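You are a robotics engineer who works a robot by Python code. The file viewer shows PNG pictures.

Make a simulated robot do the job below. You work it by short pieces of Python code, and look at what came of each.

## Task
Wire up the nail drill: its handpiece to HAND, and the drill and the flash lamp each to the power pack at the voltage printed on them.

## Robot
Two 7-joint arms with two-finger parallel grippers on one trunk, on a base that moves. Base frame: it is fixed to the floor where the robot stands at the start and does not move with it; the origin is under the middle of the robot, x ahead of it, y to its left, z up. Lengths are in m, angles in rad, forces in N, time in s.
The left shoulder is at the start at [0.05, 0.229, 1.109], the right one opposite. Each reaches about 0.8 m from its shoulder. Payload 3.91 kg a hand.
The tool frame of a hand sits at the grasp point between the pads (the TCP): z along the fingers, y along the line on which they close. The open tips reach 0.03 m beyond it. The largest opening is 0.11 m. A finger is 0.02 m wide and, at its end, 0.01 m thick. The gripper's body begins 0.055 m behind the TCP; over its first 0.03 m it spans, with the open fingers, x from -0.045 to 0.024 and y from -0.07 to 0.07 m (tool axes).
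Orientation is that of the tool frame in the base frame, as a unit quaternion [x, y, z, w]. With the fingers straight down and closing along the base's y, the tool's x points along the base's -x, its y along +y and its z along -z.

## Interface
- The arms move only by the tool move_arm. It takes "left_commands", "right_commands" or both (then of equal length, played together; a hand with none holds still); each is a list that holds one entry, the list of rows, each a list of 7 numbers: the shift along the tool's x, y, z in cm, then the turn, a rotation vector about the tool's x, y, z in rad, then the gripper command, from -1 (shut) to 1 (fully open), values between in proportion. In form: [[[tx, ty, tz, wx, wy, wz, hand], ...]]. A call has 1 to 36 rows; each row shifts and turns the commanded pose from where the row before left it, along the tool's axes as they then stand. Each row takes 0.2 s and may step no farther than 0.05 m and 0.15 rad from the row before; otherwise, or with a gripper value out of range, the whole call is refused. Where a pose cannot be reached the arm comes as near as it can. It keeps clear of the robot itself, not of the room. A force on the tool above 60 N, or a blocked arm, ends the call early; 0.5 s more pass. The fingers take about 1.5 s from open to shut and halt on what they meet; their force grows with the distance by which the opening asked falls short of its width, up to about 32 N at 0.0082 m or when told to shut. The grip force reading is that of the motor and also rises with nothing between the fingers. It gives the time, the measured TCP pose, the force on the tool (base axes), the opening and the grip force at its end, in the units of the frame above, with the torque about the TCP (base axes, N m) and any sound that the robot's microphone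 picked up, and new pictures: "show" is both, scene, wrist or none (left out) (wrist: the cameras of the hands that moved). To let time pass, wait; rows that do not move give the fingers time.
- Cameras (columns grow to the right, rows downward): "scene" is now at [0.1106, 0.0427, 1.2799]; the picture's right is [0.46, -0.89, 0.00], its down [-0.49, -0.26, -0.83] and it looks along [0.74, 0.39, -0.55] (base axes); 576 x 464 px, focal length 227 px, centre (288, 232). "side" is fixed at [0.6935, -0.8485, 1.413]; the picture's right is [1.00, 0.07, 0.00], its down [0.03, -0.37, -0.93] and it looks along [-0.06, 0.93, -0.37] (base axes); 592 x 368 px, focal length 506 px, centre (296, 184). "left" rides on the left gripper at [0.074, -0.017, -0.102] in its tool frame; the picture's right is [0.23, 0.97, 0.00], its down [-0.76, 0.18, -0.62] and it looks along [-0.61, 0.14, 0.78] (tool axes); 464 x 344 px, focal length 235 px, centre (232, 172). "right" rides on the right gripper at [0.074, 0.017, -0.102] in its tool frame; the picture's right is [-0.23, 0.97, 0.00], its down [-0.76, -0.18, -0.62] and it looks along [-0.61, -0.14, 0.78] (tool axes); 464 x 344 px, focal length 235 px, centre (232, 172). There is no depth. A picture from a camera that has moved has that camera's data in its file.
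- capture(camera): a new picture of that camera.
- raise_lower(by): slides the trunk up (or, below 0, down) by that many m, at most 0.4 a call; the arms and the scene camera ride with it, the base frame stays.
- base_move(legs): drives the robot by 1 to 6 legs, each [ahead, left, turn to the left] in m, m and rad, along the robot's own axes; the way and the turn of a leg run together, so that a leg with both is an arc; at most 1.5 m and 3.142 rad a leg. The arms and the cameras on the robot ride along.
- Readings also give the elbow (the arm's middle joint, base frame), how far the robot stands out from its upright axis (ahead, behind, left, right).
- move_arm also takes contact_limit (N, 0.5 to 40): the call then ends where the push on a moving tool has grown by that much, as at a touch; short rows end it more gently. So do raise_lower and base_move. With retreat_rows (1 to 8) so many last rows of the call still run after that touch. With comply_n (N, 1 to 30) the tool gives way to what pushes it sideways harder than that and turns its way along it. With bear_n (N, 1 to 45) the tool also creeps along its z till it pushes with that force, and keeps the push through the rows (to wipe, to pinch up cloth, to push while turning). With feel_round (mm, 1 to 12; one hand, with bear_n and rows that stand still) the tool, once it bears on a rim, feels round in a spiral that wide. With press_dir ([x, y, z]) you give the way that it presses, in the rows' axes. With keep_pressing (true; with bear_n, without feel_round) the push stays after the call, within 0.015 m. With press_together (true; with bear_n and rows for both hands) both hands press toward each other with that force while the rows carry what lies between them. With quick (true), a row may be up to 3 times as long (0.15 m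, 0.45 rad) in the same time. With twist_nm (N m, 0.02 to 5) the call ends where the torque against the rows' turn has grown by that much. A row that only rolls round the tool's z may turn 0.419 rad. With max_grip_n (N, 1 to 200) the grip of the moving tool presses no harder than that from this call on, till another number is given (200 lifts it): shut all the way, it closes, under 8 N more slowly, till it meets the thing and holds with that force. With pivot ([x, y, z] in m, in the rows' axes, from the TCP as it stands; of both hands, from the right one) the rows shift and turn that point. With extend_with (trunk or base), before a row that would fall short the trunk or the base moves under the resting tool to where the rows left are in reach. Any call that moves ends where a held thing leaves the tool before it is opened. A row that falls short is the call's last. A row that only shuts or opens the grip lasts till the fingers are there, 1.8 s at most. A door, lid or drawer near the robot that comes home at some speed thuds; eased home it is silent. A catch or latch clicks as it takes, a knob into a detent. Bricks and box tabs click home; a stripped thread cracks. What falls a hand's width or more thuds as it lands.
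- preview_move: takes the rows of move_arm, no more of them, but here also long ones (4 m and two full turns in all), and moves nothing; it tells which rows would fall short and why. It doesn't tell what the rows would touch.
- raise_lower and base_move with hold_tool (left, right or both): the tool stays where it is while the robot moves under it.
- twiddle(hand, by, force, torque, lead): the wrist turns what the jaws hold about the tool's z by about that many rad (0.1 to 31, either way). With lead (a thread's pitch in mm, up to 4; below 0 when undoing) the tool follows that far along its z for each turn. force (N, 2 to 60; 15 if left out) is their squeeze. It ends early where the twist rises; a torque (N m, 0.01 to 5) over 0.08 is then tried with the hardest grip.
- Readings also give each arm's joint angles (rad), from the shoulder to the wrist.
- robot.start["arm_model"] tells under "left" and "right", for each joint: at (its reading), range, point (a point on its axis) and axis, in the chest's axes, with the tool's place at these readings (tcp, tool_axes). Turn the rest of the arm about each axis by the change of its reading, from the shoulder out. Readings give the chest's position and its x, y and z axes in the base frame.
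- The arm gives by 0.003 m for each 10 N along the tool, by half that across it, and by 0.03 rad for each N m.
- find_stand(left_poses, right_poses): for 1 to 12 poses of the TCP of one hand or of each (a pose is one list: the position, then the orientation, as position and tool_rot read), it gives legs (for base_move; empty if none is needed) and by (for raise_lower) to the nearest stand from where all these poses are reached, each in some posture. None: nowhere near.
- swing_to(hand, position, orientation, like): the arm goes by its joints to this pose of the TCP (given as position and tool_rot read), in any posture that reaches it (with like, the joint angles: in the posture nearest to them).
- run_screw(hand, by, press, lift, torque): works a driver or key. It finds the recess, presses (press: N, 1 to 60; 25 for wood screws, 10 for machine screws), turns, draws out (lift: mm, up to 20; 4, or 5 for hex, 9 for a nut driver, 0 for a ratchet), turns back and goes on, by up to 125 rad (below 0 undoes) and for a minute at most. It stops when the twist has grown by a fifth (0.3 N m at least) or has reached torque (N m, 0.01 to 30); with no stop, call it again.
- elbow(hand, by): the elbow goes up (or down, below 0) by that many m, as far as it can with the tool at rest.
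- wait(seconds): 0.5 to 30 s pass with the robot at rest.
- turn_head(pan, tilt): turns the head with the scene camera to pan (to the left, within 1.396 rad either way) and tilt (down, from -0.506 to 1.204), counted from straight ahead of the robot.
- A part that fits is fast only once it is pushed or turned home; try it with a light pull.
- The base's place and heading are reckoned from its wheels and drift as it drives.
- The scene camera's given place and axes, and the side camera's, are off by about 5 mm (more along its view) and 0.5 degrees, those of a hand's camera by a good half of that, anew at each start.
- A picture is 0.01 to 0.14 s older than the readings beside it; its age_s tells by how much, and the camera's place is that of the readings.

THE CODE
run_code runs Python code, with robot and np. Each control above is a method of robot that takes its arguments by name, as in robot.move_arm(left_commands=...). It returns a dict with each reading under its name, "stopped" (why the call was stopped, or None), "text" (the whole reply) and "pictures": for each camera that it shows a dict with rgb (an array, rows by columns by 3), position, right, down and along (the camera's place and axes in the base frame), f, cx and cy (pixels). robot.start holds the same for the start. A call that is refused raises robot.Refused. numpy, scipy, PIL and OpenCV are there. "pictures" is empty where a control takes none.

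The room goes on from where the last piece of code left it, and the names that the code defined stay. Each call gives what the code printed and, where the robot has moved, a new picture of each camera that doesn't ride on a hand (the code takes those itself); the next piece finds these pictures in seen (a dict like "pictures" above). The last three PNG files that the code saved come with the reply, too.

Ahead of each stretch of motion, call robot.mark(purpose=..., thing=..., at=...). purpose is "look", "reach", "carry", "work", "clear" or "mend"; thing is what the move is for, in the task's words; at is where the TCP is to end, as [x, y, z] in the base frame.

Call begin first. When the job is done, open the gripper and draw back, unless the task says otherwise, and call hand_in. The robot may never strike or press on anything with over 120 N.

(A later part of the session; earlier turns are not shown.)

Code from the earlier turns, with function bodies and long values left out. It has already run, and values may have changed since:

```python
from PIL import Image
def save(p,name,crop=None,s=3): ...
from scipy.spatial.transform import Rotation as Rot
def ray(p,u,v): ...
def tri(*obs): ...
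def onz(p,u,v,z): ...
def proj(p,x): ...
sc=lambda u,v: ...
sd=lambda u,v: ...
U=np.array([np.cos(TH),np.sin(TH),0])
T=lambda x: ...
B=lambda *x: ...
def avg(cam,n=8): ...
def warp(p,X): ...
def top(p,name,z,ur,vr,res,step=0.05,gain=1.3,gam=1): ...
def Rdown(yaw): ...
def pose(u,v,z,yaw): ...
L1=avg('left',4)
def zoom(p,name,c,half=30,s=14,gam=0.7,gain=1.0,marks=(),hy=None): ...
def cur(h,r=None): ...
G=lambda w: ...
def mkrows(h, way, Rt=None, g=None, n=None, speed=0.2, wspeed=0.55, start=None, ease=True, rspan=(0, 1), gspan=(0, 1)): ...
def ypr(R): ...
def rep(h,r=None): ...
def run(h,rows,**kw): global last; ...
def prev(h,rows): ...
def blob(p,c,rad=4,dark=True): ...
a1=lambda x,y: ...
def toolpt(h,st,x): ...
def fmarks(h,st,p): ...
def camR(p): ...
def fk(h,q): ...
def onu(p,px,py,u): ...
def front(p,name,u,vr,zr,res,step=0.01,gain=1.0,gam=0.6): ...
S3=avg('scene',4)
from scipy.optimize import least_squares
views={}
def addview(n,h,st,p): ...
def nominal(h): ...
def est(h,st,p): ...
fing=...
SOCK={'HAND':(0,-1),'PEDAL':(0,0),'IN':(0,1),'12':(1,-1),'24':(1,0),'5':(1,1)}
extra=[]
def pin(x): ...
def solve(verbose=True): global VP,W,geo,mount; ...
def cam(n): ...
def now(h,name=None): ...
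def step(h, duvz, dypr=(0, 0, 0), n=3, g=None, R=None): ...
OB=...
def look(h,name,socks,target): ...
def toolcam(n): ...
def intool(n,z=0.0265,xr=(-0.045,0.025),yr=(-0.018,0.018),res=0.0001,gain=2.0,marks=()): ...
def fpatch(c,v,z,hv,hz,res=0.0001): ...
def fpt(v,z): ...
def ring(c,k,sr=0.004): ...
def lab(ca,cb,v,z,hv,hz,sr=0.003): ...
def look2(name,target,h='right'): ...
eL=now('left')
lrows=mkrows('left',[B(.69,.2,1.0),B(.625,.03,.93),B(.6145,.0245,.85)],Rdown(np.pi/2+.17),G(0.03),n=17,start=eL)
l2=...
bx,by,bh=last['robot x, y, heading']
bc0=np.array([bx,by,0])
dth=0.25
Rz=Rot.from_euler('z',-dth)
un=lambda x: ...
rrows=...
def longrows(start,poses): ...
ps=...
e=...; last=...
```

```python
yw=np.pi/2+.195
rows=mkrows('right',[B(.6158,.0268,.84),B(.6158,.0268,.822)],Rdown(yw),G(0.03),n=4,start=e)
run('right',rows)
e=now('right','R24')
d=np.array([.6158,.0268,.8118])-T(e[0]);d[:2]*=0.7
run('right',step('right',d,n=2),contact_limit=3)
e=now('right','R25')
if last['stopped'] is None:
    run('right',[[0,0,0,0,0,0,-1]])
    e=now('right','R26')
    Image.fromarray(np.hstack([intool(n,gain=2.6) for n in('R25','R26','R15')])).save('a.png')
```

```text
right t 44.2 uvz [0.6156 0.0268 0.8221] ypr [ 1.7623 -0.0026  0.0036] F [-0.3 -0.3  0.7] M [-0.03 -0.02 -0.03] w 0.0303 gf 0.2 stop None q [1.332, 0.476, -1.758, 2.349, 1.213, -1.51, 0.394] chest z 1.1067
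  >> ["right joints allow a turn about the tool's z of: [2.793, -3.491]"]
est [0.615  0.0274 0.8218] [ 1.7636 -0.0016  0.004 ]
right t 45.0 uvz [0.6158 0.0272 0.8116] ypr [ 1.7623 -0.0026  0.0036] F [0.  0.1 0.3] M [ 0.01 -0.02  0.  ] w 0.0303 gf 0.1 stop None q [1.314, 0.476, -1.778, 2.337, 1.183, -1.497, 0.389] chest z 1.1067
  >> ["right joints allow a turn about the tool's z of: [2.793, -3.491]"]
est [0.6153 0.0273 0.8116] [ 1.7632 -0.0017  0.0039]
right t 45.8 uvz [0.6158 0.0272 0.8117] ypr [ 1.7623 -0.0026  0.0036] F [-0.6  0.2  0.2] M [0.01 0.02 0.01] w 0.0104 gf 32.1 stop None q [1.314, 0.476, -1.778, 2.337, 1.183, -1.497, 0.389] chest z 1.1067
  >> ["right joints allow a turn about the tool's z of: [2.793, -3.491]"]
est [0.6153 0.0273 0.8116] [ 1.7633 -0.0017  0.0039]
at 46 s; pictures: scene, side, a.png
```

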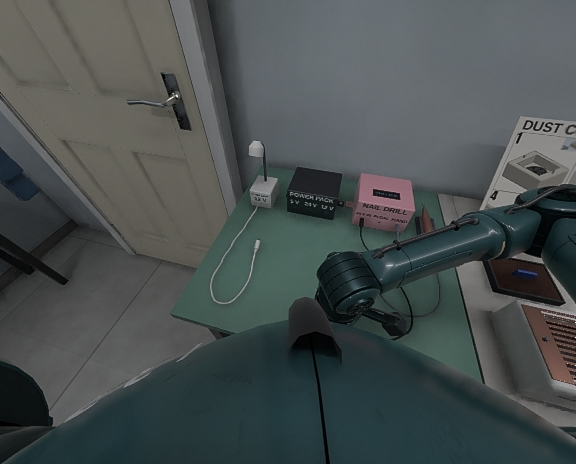

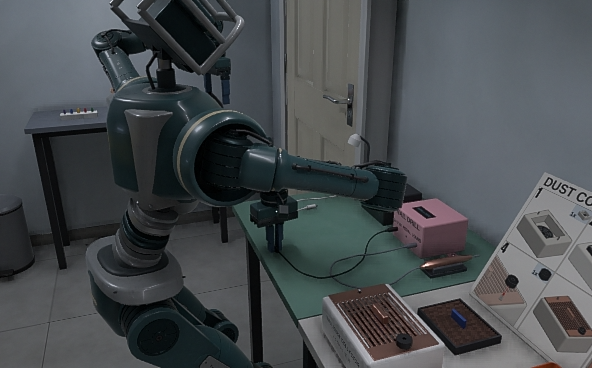

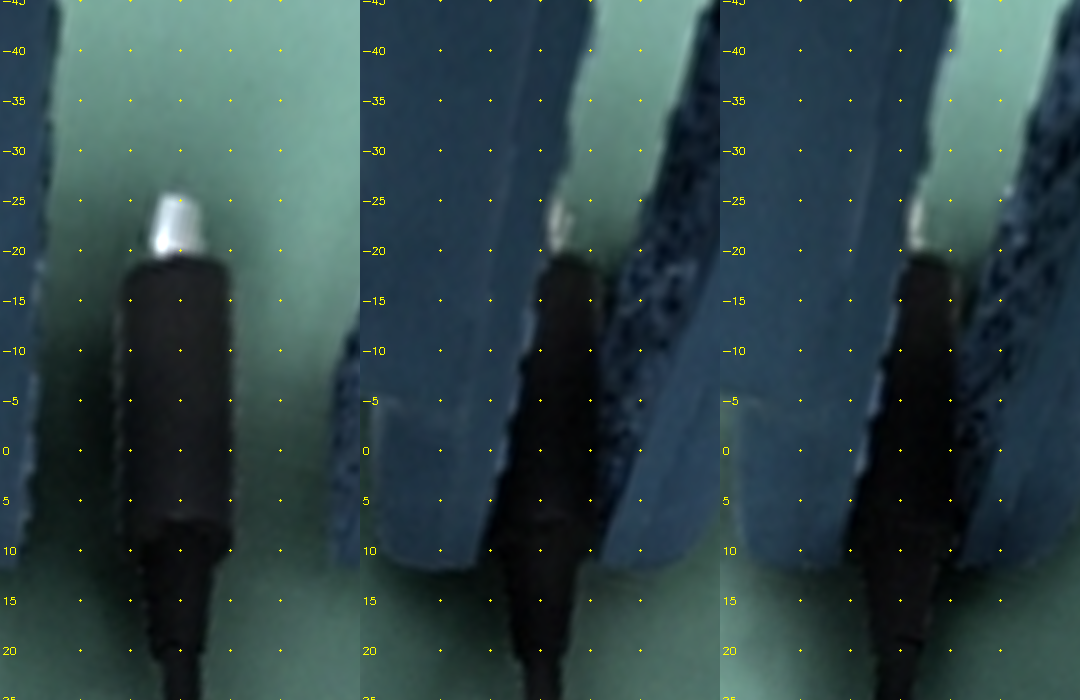

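```python
robot.mark(purpose="carry",thing="drill's power lead, second plug",at=list(B(.899,.121,.836)))
rows=mkrows('right',[B(.62,.028,.858),B(.81,.10,.84),B(.899,.121,.836)],Rdown(0),-1,speed=0.12,wspeed=0.55,start=e,rspan=(0.05,0.95))
pv=robot.preview_move(right_commands=[rows])['text'];print(len(rows),pv)
assert pv.startswith('every')
run('right',rows)
e=now('right','R27');c=cam('R27')
q=dict(c);q['rgb']=255*(c['rgb']/255)**0.65;save(q,'a.png',None,2)
Image.fromarray(np.vstack([front(cam(n),None,geo[0],(-.05,.2),(.78,.85),0.0002) for n in('R2','R16','R27')])).save('b.png')
Image.fromarray(np.hstack([intool(n,gain=2.6) for n in('R25','R26','R27')])).save('c.png')
```

```text
18 every row is in reach
right t 49.9 uvz [0.898  0.1198 0.8372] ypr [-0.0011 -0.002  -0.0004] F [-0.8 -0.3  0.7] M [ 0.01 -0.    0.02] w 0.0105 gf 31.8 stop None q [1.37, 0.218, -1.504, 1.166, 1.381, -1.515, 1.201] chest z 1.107
  >> ["right joints allow a turn about the tool's z of: [1.745, -4.189]"]
est [0.8983 0.1203 0.8373] [-0.0006 -0.0015 -0.0008]
at 50 s; pictures: scene, side, a.png, b.png, c.png
```

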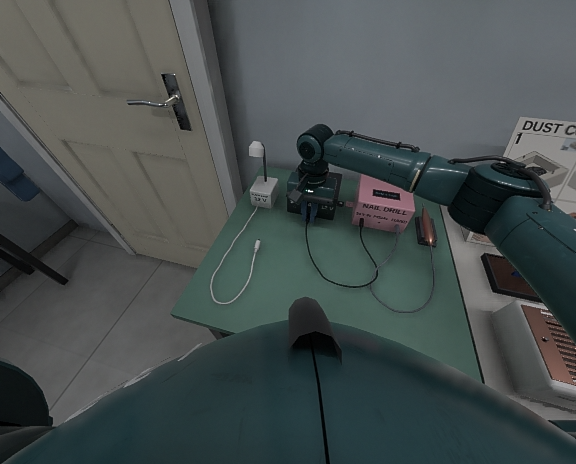

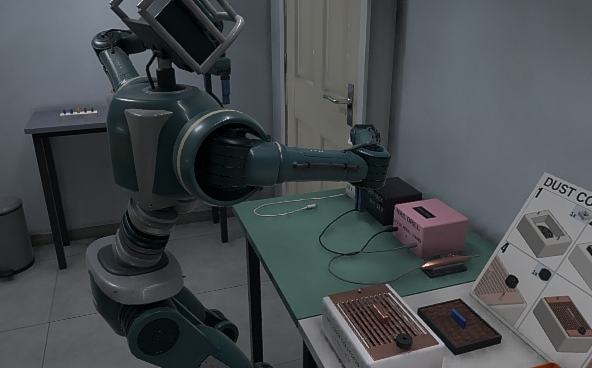

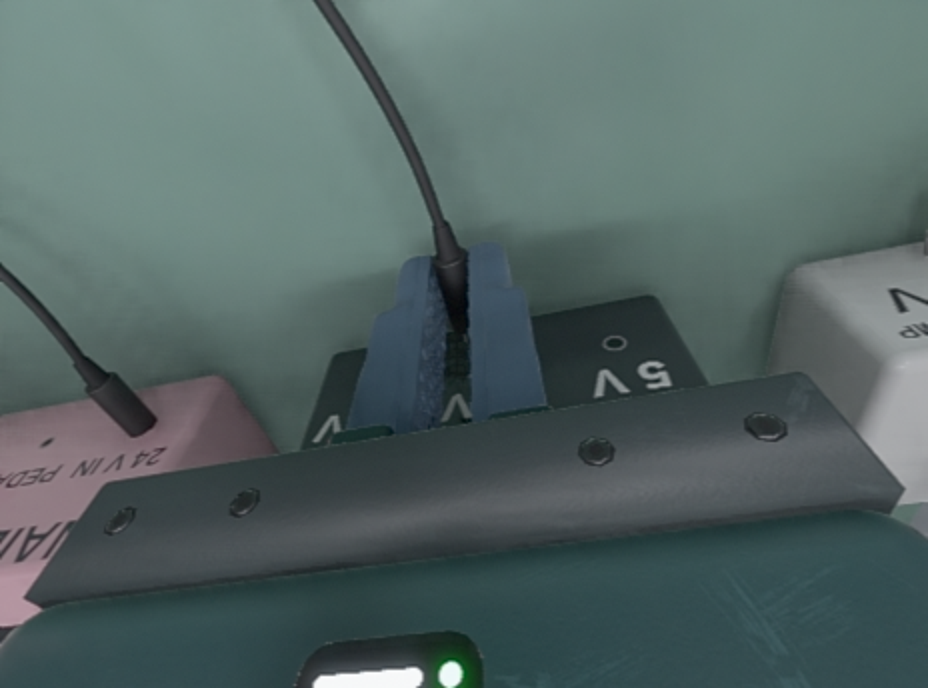

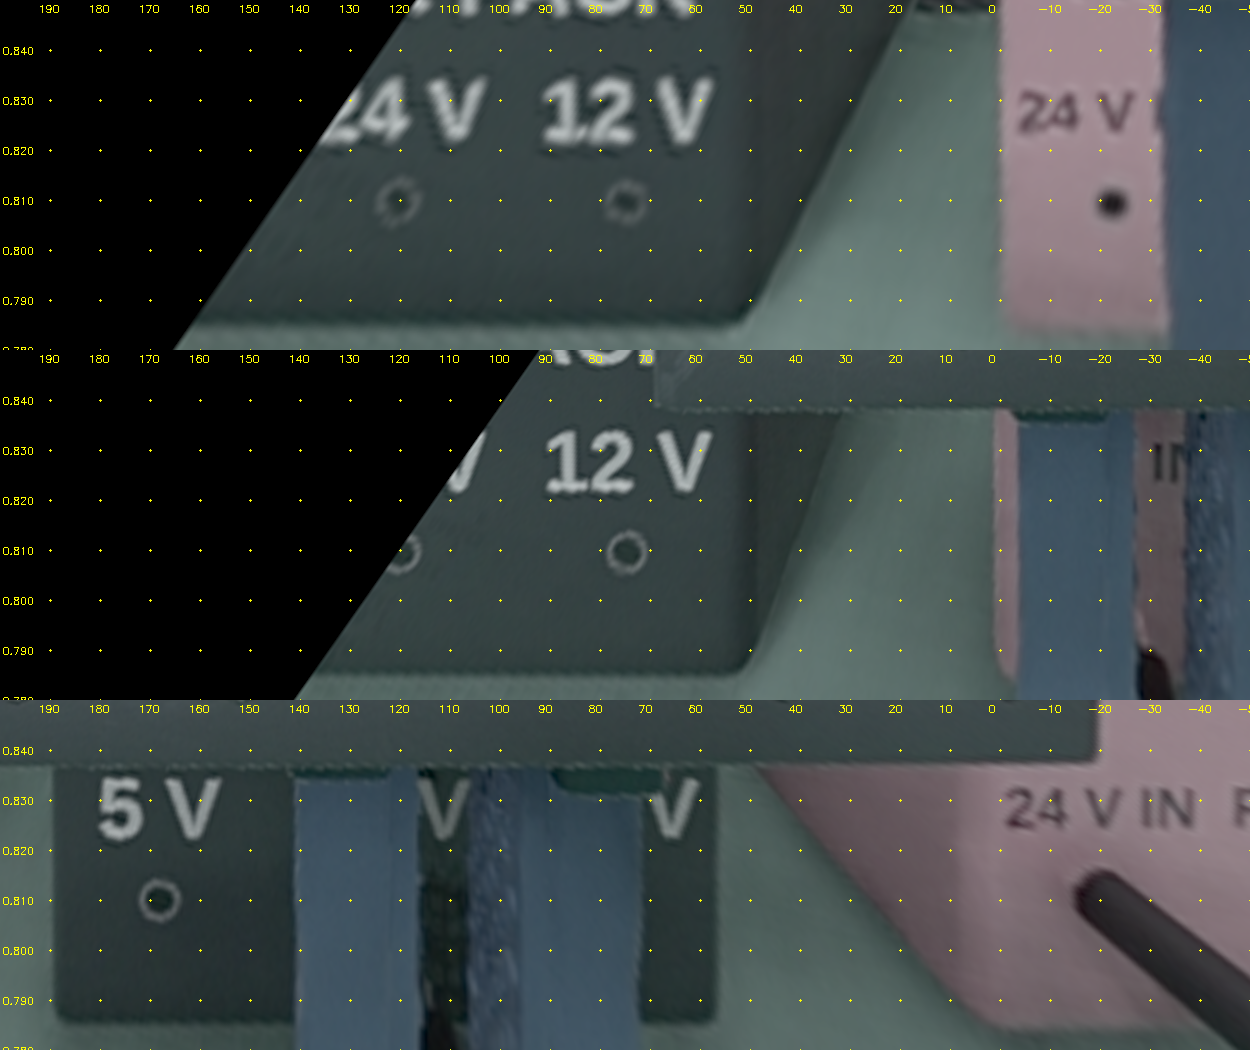

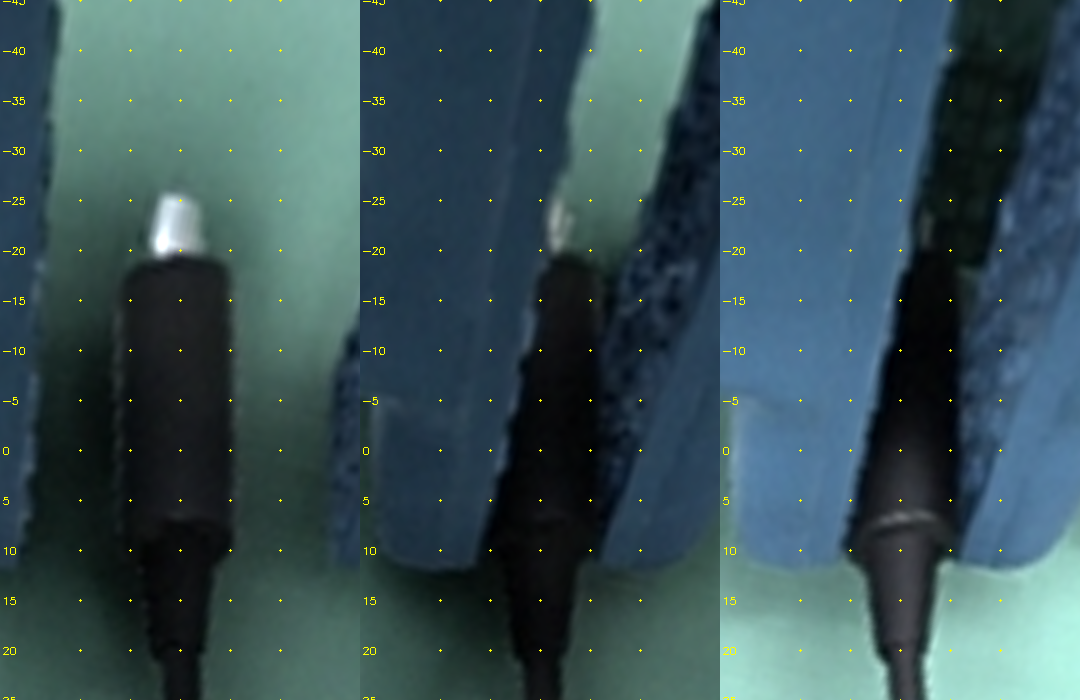

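```python
import inspect
def solve(verbose=True):
    global mount,W,VP,geo,drift
    names=sorted({o[1] for o in OB}-set(SOCK));vn=[n for n in views if any(o[0]==n for o in OB)]
    E={n:est(v['h'],v['st'],v['p']) for n,v in views.items()}
    init=[]
    for k in names:
        oo=[(views[o[0]]['p'],o[2],o[3]) for o in OB if o[1]==k];init+=list(W[k] if k in W else tri(*oo)[0])
    x0=np.r_[np.zeros(12),0.01,0.0,geo,np.zeros(6*len(vn)),init,0,0,0]
    def ep(n,x):
        p,R=E[n]
        if views[n]['st']['time_s']>42:
            Rz=Rot.from_euler('z',x[-1]);return bc0+Rz.apply(p-bc0)+B(x[-3],x[-2],0),Rz*R
        return p,R
    def unpack(x):
        m={}
        for i,h in enumerate(('right','left')):
            t,R=nominal(h);m[h]=(t+x[6*i:6*i+3],R*Rot.from_rotvec(x[6*i+3:6*i+6]))
        u0,vd,vp,z,a,sp=x[14:20];W={}
        for k,(b,j) in SOCK.items():
            v=(vd,vp)[b]+j*sp;W[k]=B(u0-a*v,v,z)
        VP={}
        for i,n in enumerate(vn):
            p,R=ep(n,x);VP[n]=(p+x[20+6*i:23+6*i],R*Rot.from_rotvec(x[23+6*i:26+6*i]))
        o=20+6*len(vn)
        for i,k in enumerate(names): W[k]=x[o+3*i:o+3*i+3]
        return m,W,VP
    def res(x):
        m,W,VP=unpack(x);r=[]
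        for n,k,a,b,s in OB:
            t,R=m[views[n]['h']];p,Rt=VP[n];r+=list((pin(R.apply(Rt.apply(W[k]-p,True)-t,True))-(a,b))/s)
        for h in fing:
            t,R=m[h]
            for w,sx,sy,a,b in fing[h]: r+=list((pin(R.apply(np.array([sx*x[12],sy*(w/2+x[13]),0.03])-t,True))-(a,b))/0.4)
        for f in extra: r+=list(np.atleast_1d(f(m,W,VP)))
        r+=list(x[:12]/np.tile([.002]*3+[.004]*3,2))+[(x[12]-.01)/.0005,x[13]/.0004,(x[19]-.045)/.0003,x[18]/0.01]
        r+=list(x[20:20+6*len(vn)]/np.tile([.0005]*3+[.001]*3,len(vn)))+list(x[-3:]/[.0015,.0015,.005])
        return np.array(r)
    s=least_squares(res,x0,x_scale=0.001,max_nfev=6);x=s.x
    mount,W,VP=unpack(x);geo=x[14:20];drift=x[-3:]
    if verbose:
        print('cost',s.cost,'n',len(s.fun)-len(x),'mount',x[:6],'geo',geo,'drift',drift)
        print([(o[0],o[1],s.fun[2*i:2*i+2].round(1)) for i,o in enumerate(OB) if np.abs(s.fun[2*i:2*i+2]).max()>1.5])
fing['left']=[]
OB.append(('R27','5',*ring(c,'5'),0.25))
b=blob(c,(24,220.5),5);print(b);OB.append(('R27','PEDAL',*b,0.3))
a,b=lab(c,cam('R2'),.1112,.8275,.004,.006,sr=0.004);OB+=[('R27','V24',*a,0.3),('R2','V24',*b,0.3)];W['V24']=fpt(.1085,.827)
extra.append(lambda m,W,VP:(W['V24']-W['24'])@U/0.0003)
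solve()
def sit(n,k): p,R=VP[n];return R.inv().apply(W[k]-p)
print(sit('R27','24'),sit('R20','IN'),sit('R12','HAND'),ypr(VP['R27'][1]))
```

```text
ring 5 0.93 0.0018 0.0001
[ 23.6417 221.3378]
lab 0.92 -0.0023 -0.0003
cost 24.706858963736515 n 97 mount [ 0.0008  0.0022 -0.0009  0.0079  0.0001  0.    ] geo [ 0.9351 -0.0684  0.1207  0.8092 -0.0039  0.0458] drift [-0.     -0.0004 -0.0022]
[]
[-0.037   0.0021  0.0278] [-0.0159 -0.0002  0.0273] [-0.0171 -0.0001  0.0294] [-0.0028 -0.0014 -0.0005]
at 50 s; pictures: none, as the robot has not moved
```

```python
robot.mark(purpose="work",thing="power lead plug into the power pack's 24 V",at=list(B(.919,.1226,.836)))
rows=step('right',(.008,.0023,-.0009),(0.003,0,0),n=3)+step('right',(.0105,0,0),n=7)
run('right',rows,contact_limit=6)
def quick(name,target,rings):
    # socket in the tool frame from one picture: height from the readings, u and v from the rings seen
    e=now('right',name);c=cam(name);ds=[]
    for k in rings:
        px=ring(c,k,0.005);ds.append(onz(c,*px,geo[3])-W[k])
    d=np.mean(ds,0);s=e[1].inv().apply(W[target]+d-e[0]);print('offset',T(d),'socket in tool',s);return s
s=quick('R28','24',['5'])
Image.fromarray(np.hstack([intool(n,gain=3.2,marks=[s]) for n in('R25','R27','R28')])).save('c.png')
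```

```text
right t 52.6 uvz [0.915  0.1241 0.8358] ypr [-0.0011  0.0004 -0.002 ] F [ 2.6  0.2 -0.4] M [-0.05 -0.06 -0.01] w 0.0105 gf 32.1 stop stopped in row 10 (right hand): the force on the tool changed by as much as was asked; the commanded pose now lies on the row's line, as far along as the tool got q [1.372, 0.178, -1.496, 1.058, 1.381, -1.513, 1.134] chest z 1.107
  >> ["right joints allow a turn about the tool's z of: [1.92, -4.014]", "stopped in row 10 (right hand): the force on the tool changed by as much as was asked; the commanded pose now lies on the row's line, as far along as the tool got"]
est [0.9151 0.1233 0.8358] [-0.0016  0.0014 -0.0023]
ring 5 0.91 0.0022 0.0008
offset [0.0006 0.0024 0.    ] socket in tool [-0.0211 -0.0001  0.0266]
at 53 s; pictures: scene, side, c.png
```

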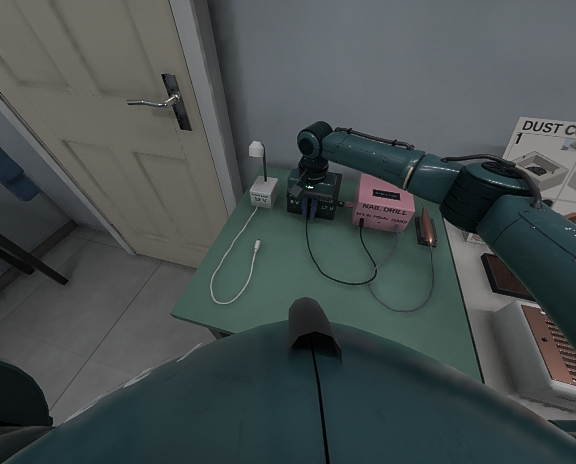

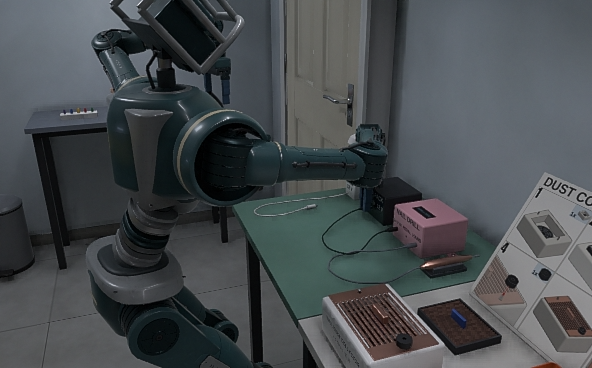

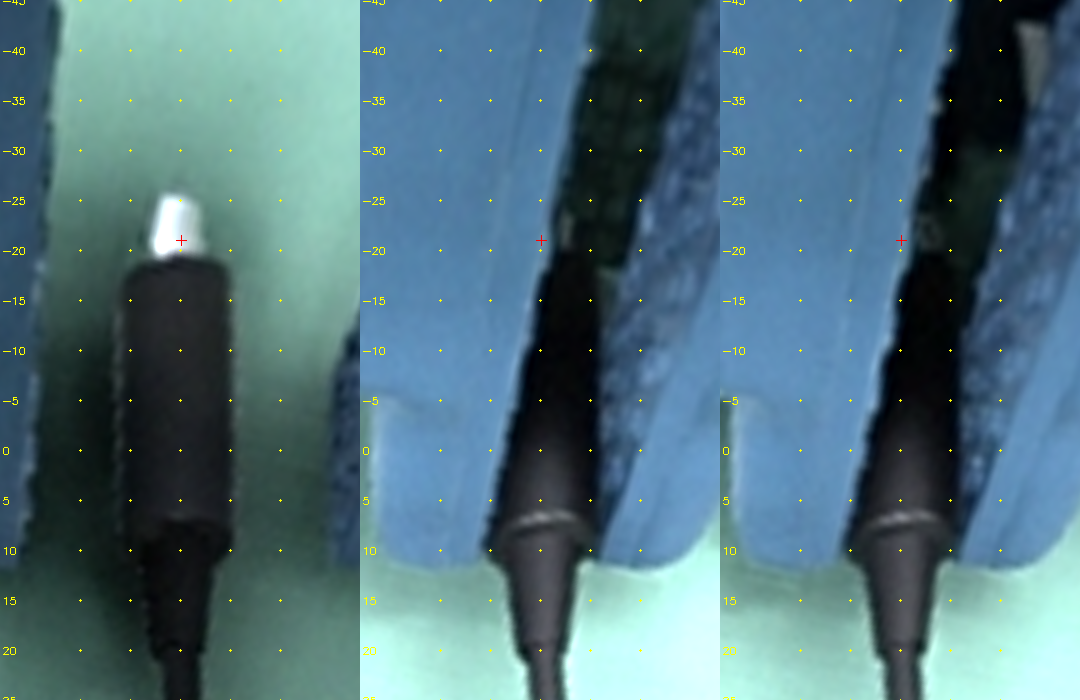

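```python
run('right',step('right',(.010,0,0),n=7),contact_limit=20)
s=quick('R29','24',['5'])
Image.fromarray(np.hstack([intool(n,gain=3.2,marks=[s]) for n in('R25','R28','R29')])).save('c.png')
```

```text
right t 54.3 uvz [0.9184 0.1224 0.8356] ypr [ 0.0028  0.0103 -0.0101] F [-8.9 -4.1  0.6] M [-0.09  0.17 -0.07] w 0.0105 gf 31.9 stop None q [1.374, 0.159, -1.492, 1.011, 1.386, -1.518, 1.101] chest z 1.1069
  >> ["right joints allow a turn about the tool's z of: [1.92, -4.014]", 'heard: snap']
est [0.9187 0.1228 0.8363] [ 0.0044  0.0105 -0.0092]
ring 5 0.91 0.0019 -0.0007
offset [-0.0005  0.0018  0.    ] socket in tool [-0.0166 -0.0001  0.0269]
at 54 s; pictures: scene, side, c.png
```

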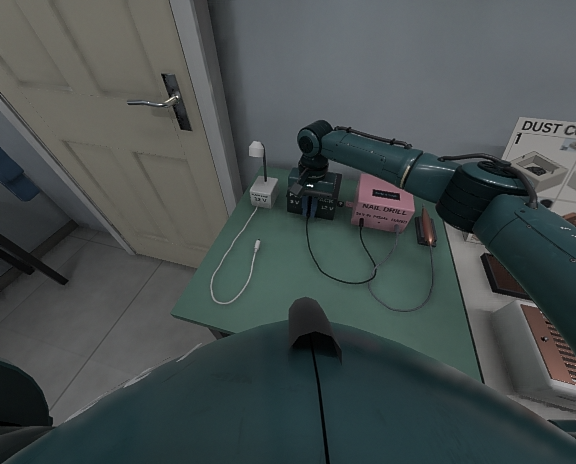

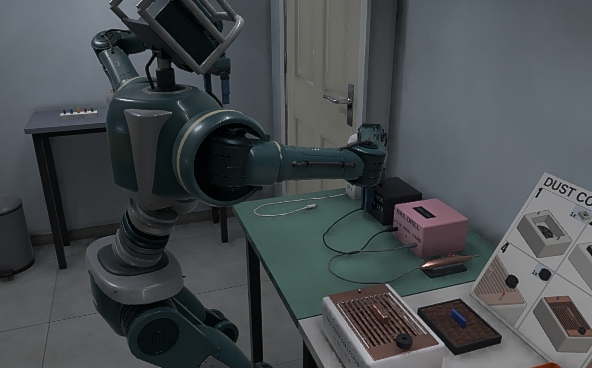

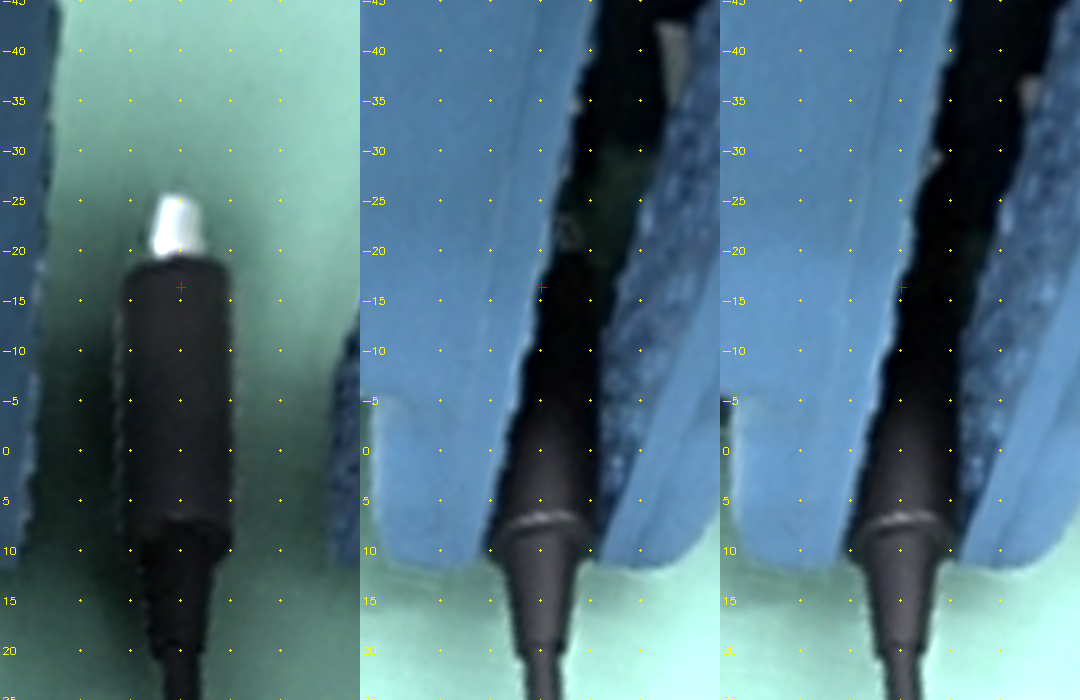

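```python
run('right',step('right',(.0025,-.0007,0),n=2)+step('right',(0,0,0),n=2),contact_limit=12)
s=quick('R30','24',['5'])
Image.fromarray(np.hstack([intool(n,gain=4,marks=[s]) for n in('R28','R29','R30')])).save('c.png')
```

```text
right t 55.3 uvz [0.9218 0.1226 0.8372] ypr [ 0.0047  0.0118 -0.0077] F [-11.3  -4.7   0.6] M [-0.07  0.26 -0.1 ] w 0.0105 gf 31.6 stop None q [1.374, 0.155, -1.491, 0.995, 1.388, -1.52, 1.089] chest z 1.107
  >> ["right joints allow a turn about the tool's z of: [1.92, -4.014]"]
est [0.9216 0.123  0.8363] [ 0.0053  0.0124 -0.0078]
ring 5 0.9 0.0016 0.0016
offset [0.0011 0.0019 0.    ] socket in tool [-0.0153 -0.0002  0.0269]
at 55 s; pictures: scene, side, c.png
```

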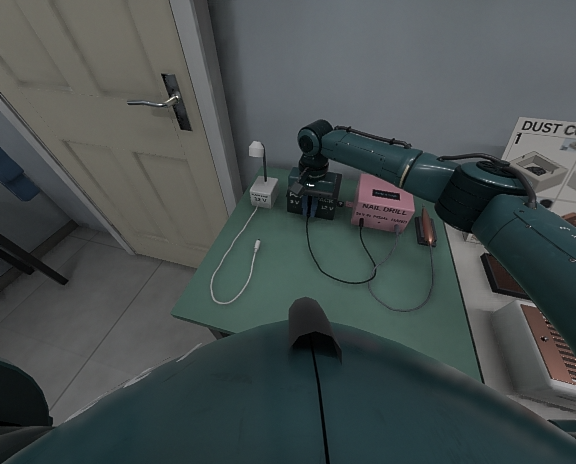

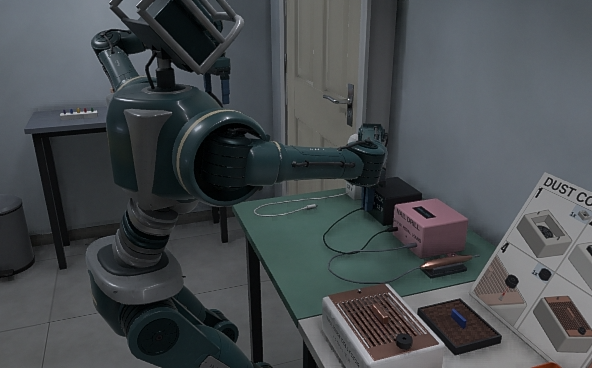

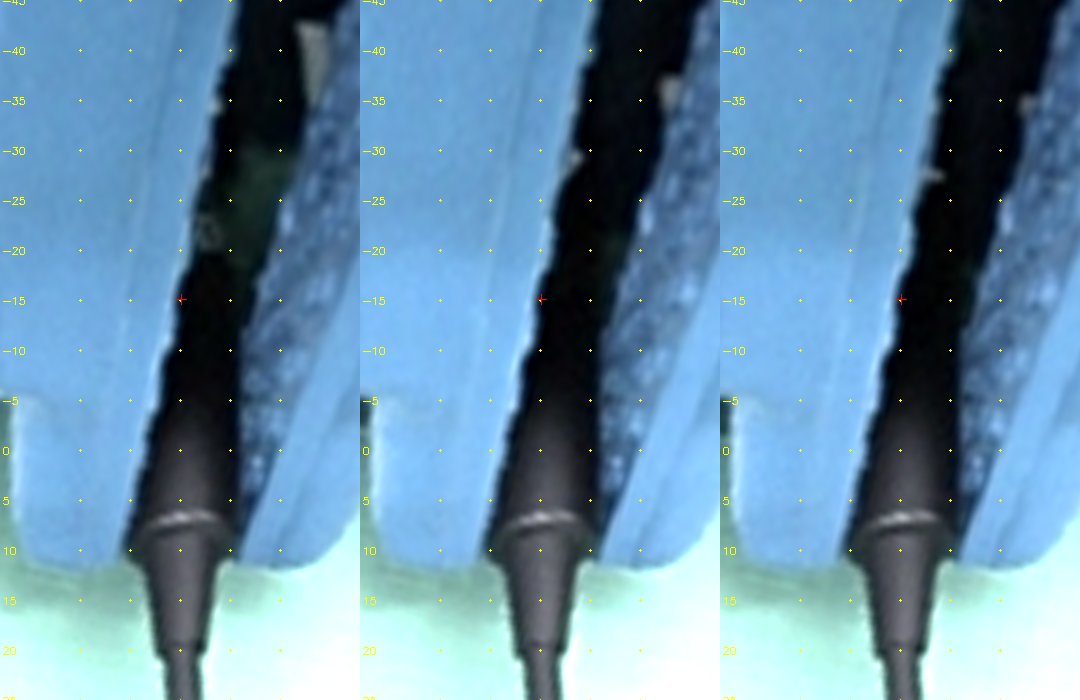

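```python
run('right',step('right',(.002,-.0004,0),n=2)+step('right',(0,0,0),n=2),contact_limit=10)
s=quick('R31','24',['5'])
Image.fromarray(np.hstack([intool(n,gain=4,marks=[s]) for n in('R29','R30','R31')])).save('c.png')
```

```text
right t 56.3 uvz [0.9219 0.1226 0.8372] ypr [ 0.0051  0.0138 -0.0073] F [-15.5  -2.2   1.4] M [-0.14  0.33 -0.11] w 0.0105 gf 32.2 stop None q [1.374, 0.154, -1.489, 0.991, 1.389, -1.52, 1.084] chest z 1.1071
  >> ["right joints allow a turn about the tool's z of: [1.92, -4.014]"]
est [0.9214 0.1229 0.8369] [ 0.0056  0.0138 -0.0062]
ring 5 0.91 0.0016 0.0018
offset [0.0012 0.002  0.    ] socket in tool [-0.0158 -0.0001  0.0274]
at 56 s; pictures: scene, side, c.png
```

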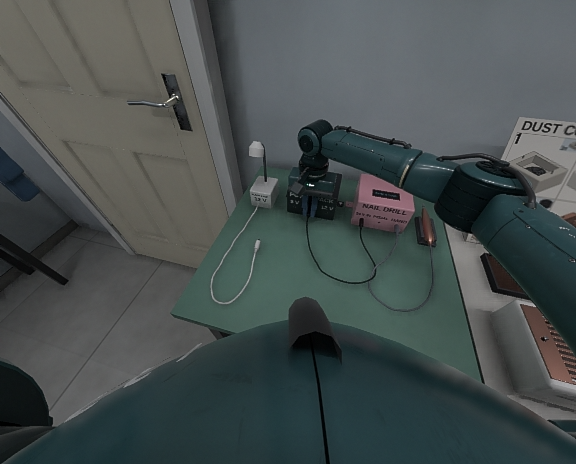

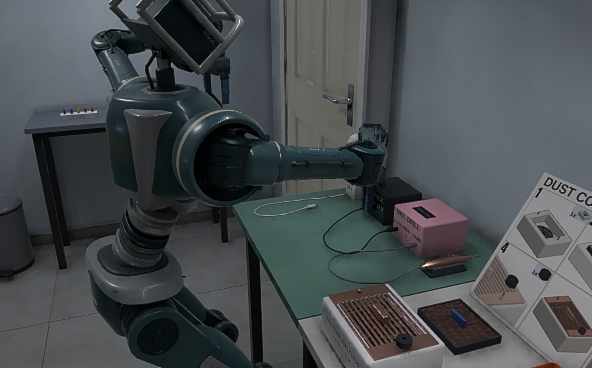

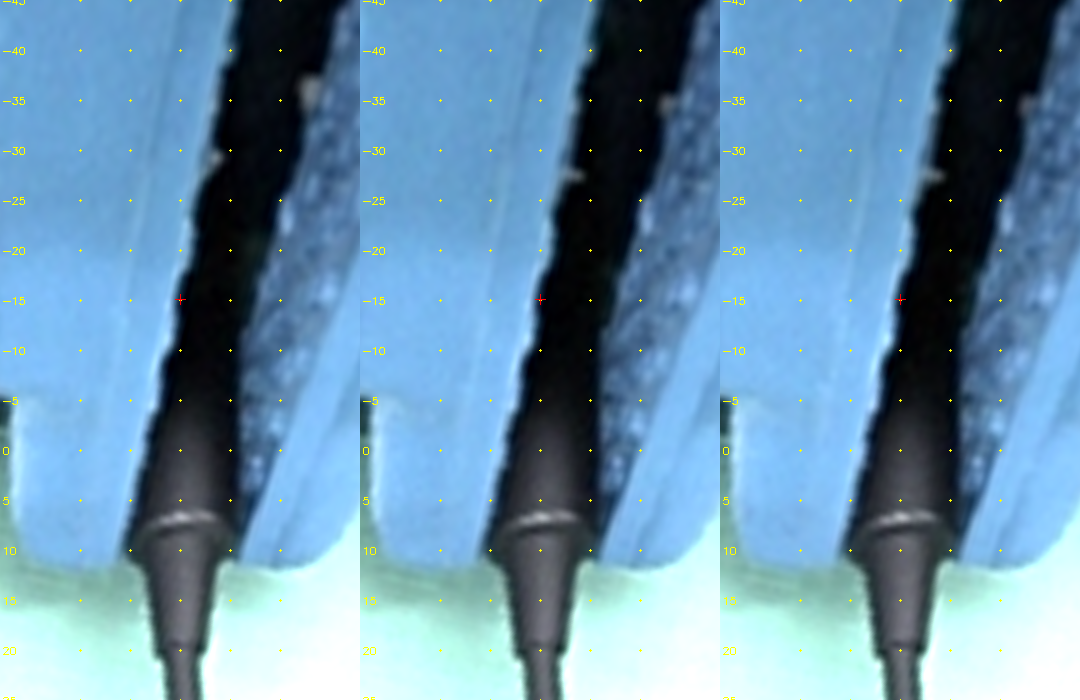

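```python
run('right',step('right',(-.0086,.0007,0),n=3)+step('right',(0,0,0),n=2))
s=quick('R32','24',['5'])
Image.fromarray(np.hstack([intool(n,gain=4,marks=[s]) for n in('R31','R32')])).save('c.png')
S6=avg('scene',3)
Image.fromarray(np.hstack([top(p,None,z,(0.74,0.85),(0.19,0.27),0.0002,0.01*2,gain=1.6) for p,z in((S3,.79),(S6,.79),(L1,.7855))])).save('b.png')
```

```text
right t 57.4 uvz [0.9214 0.1225 0.8369] ypr [ 0.0048 -0.0039 -0.0008] F [ 3.   1.4 -2.6] M [0.04 0.02 0.04] w 0.0105 gf 31.6 stop None q [1.372, 0.171, -1.489, 1.033, 1.372, -1.511, 1.112] chest z 1.1082
  >> ["right joints allow a turn about the tool's z of: [1.92, -4.014]"]
est [0.921  0.1228 0.8362] [ 0.0048 -0.0036 -0.0021]
ring 5 0.91 0.0017 0.0013
offset [0.0009 0.002  0.    ] socket in tool [-0.0153 -0.0001  0.027 ]
at 57 s; pictures: scene, side, c.png, b.png
```

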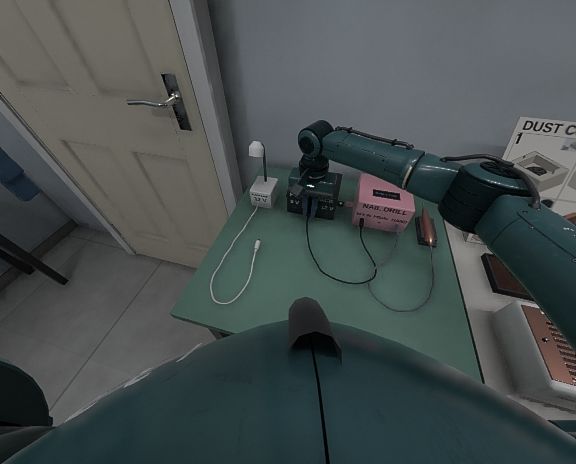

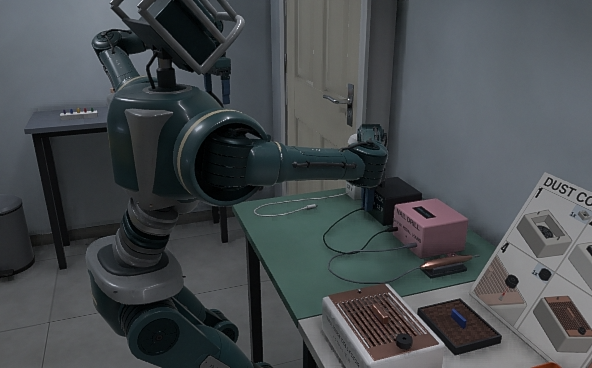

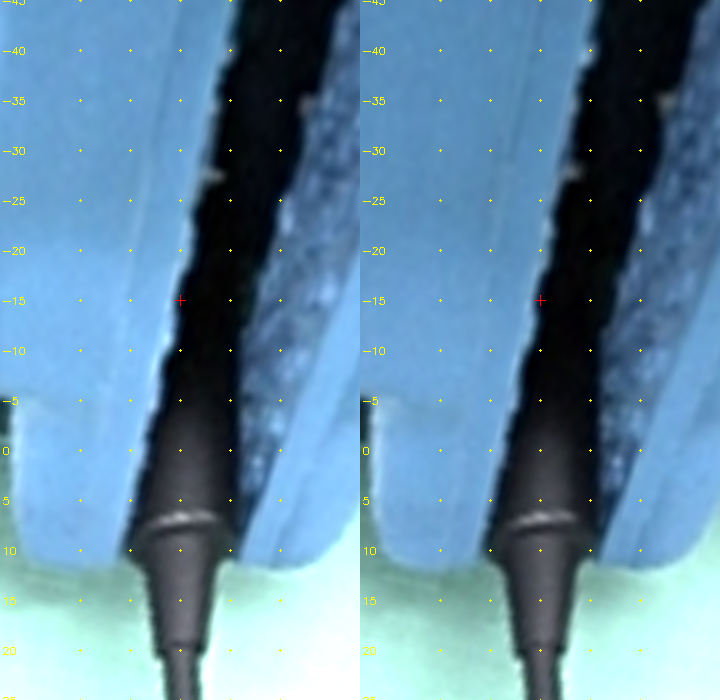

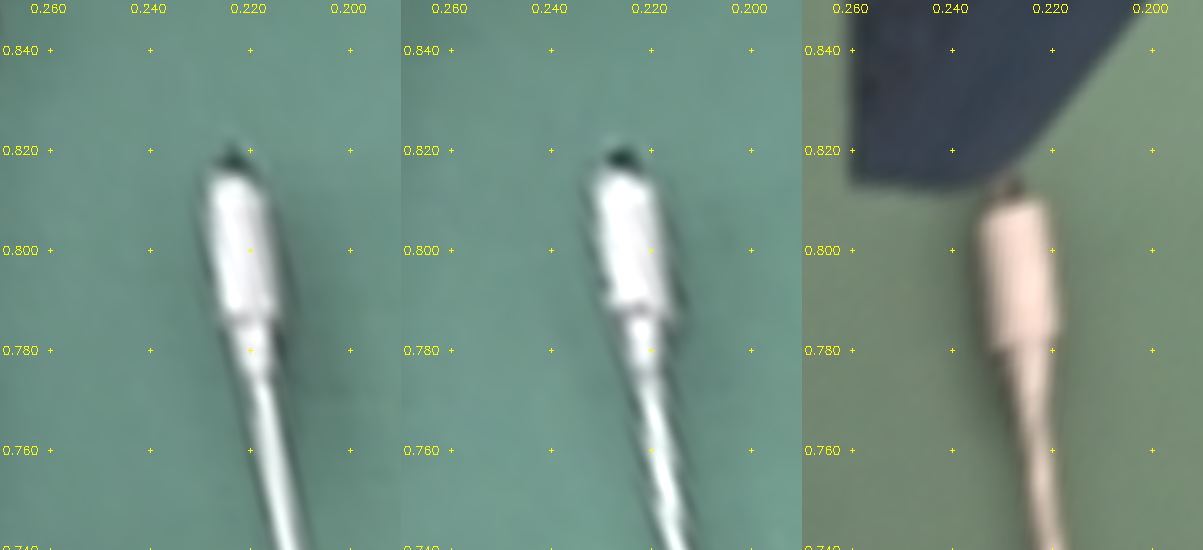

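```python
robot.mark(purpose="clear",thing="drill's power lead, second plug",at=list(B(.914,.123,.865)))
run('right',[[0,0,0,0,0,0,G(0.03)]])
e=now('right','R33')
q=dict(cam('R33'));q['rgb']=255*(q['rgb']/255)**0.55;save(q,'a.png',None,2)
robot.mark(purpose="reach",thing="flash lamp's plug",at=list(B(.795,.233,.812)))
rows=mkrows('right',[B(.914,.123,.91),B(.82,.16,.89),B(.795,.233,.885),B(.795,.233,.842)],Rdown(.12),G(0.03),speed=0.13,start=e,rspan=(0.15,1))
pv=robot.preview_move(right_commands=[rows])['text'];print(len(rows),pv)
assert pv.startswith('every')
run('right',rows)
e=now('right','R34')
top(cam('R34'),'b.png',0.7855,(0.75,0.84),(0.19,0.28),0.0001,0.01,gain=1.6)
```

```text
right t 58.6 uvz [0.9214 0.1225 0.8369] ypr [ 0.0048 -0.0035 -0.0028] F [-0.3 -0.9  0. ] M [-0.02  0.03  0.03] w 0.0297 gf 0.0 stop None q [1.372, 0.169, -1.489, 1.028, 1.372, -1.511, 1.11] chest z 1.1083
  >> ["right joints allow a turn about the tool's z of: [1.92, -4.014]"]
est [0.921  0.1228 0.8361] [ 0.0046 -0.0032 -0.0034]
9 every row is in reach
right t 60.8 uvz [0.7928 0.2343 0.8417] ypr [ 0.1202  0.0025 -0.0014] F [ 0.2 -0.4 -0.2] M [0.01 0.04 0.01] w 0.0297 gf 0.1 stop None q [1.353, -0.075, -1.511, 1.162, 1.34, -1.555, 1.367] chest z 1.1077
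  >> ["right joints allow a turn about the tool's z of: [1.92, -4.363]"]
est [0.7925 0.2338 0.842 ] [ 0.1208  0.0024 -0.0011]
at 61 s; pictures: scene, side, a.png, b.png
```

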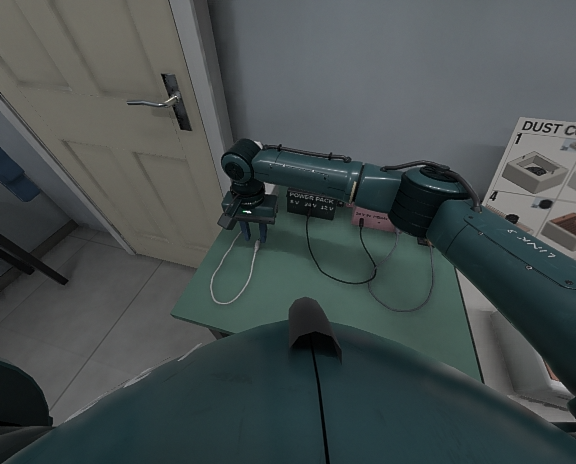

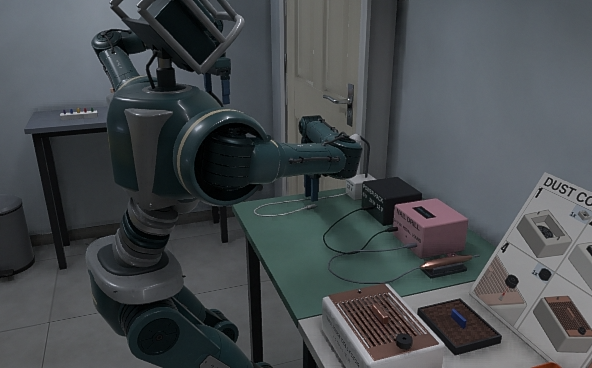

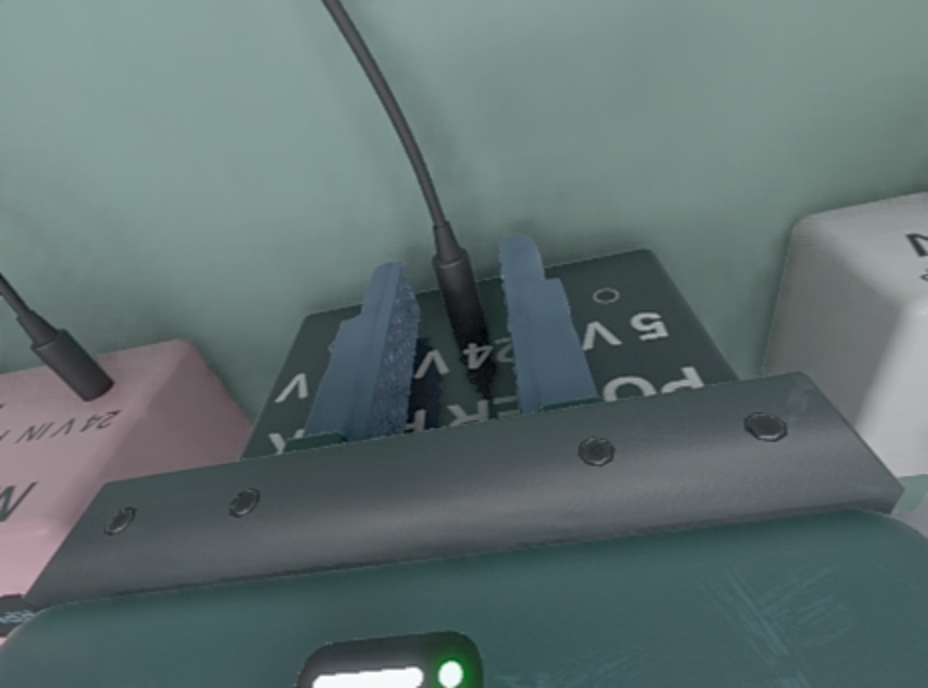

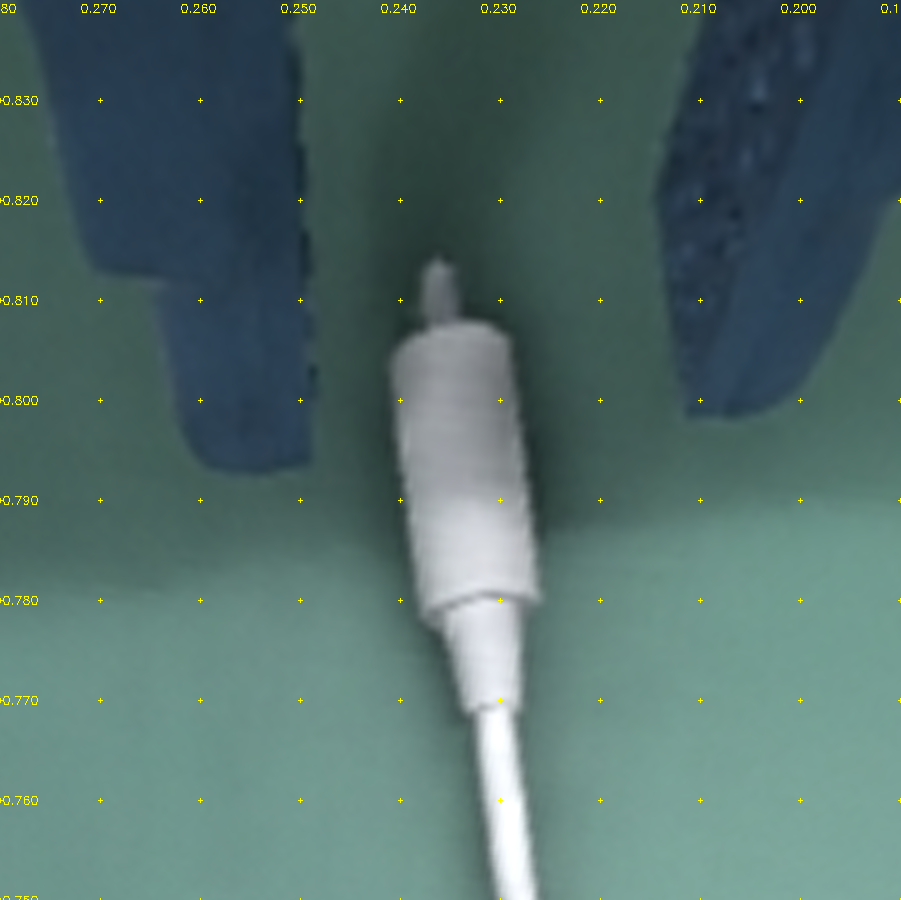

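```python
d=np.array([.789,.2332,.8118])-T(e[0])
run('right',step('right',d,n=5),contact_limit=3)
e=now('right','R35')
if last['stopped'] is None:
    run('right',[[0,0,0,0,0,0,-1]])
    e=now('right','R36')
    Image.fromarray(np.hstack([intool(n,gain=2.2) for n in('R35','R36','R26')])).save('a.png')
top(avg('scene',3),'b.png',0.79,(0.55,0.98),(-0.3,0.32),0.0006,gain=1.6)
zoom(avg('side',3),'c.png',(345,235),100,6,hy=60)
```

```text
right t 62.4 uvz [0.7882 0.2324 0.8131] ypr [0.1202 0.     0.    ] F [0.3 0.1 0.4] M [ 0.02 -0.02  0.01] w 0.0297 gf 0.1 stop None q [1.3, -0.077, -1.538, 1.148, 1.302, -1.51, 1.363] chest z 1.1077
  >> ["right joints allow a turn about the tool's z of: [1.92, -4.363]"]
est [0.7887 0.2328 0.8125] [ 0.1208  0.0012 -0.0002]
right t 63.1 uvz [0.7883 0.2323 0.813 ] ypr [0.1202 0.     0.    ] F [0.5 0.1 0.2] M [-0.02 -0.    0.  ] w 0.0105 gf 32.2 stop None q [1.3, -0.077, -1.538, 1.148, 1.302, -1.51, 1.363] chest z 1.1077
  >> ["right joints allow a turn about the tool's z of: [1.92, -4.363]"]
est [0.7888 0.2327 0.8124] [ 0.1207  0.0012 -0.0002]
c.png origin 245 175 scale 6
at 63 s; pictures: scene, side, a.png, b.png, c.png
```

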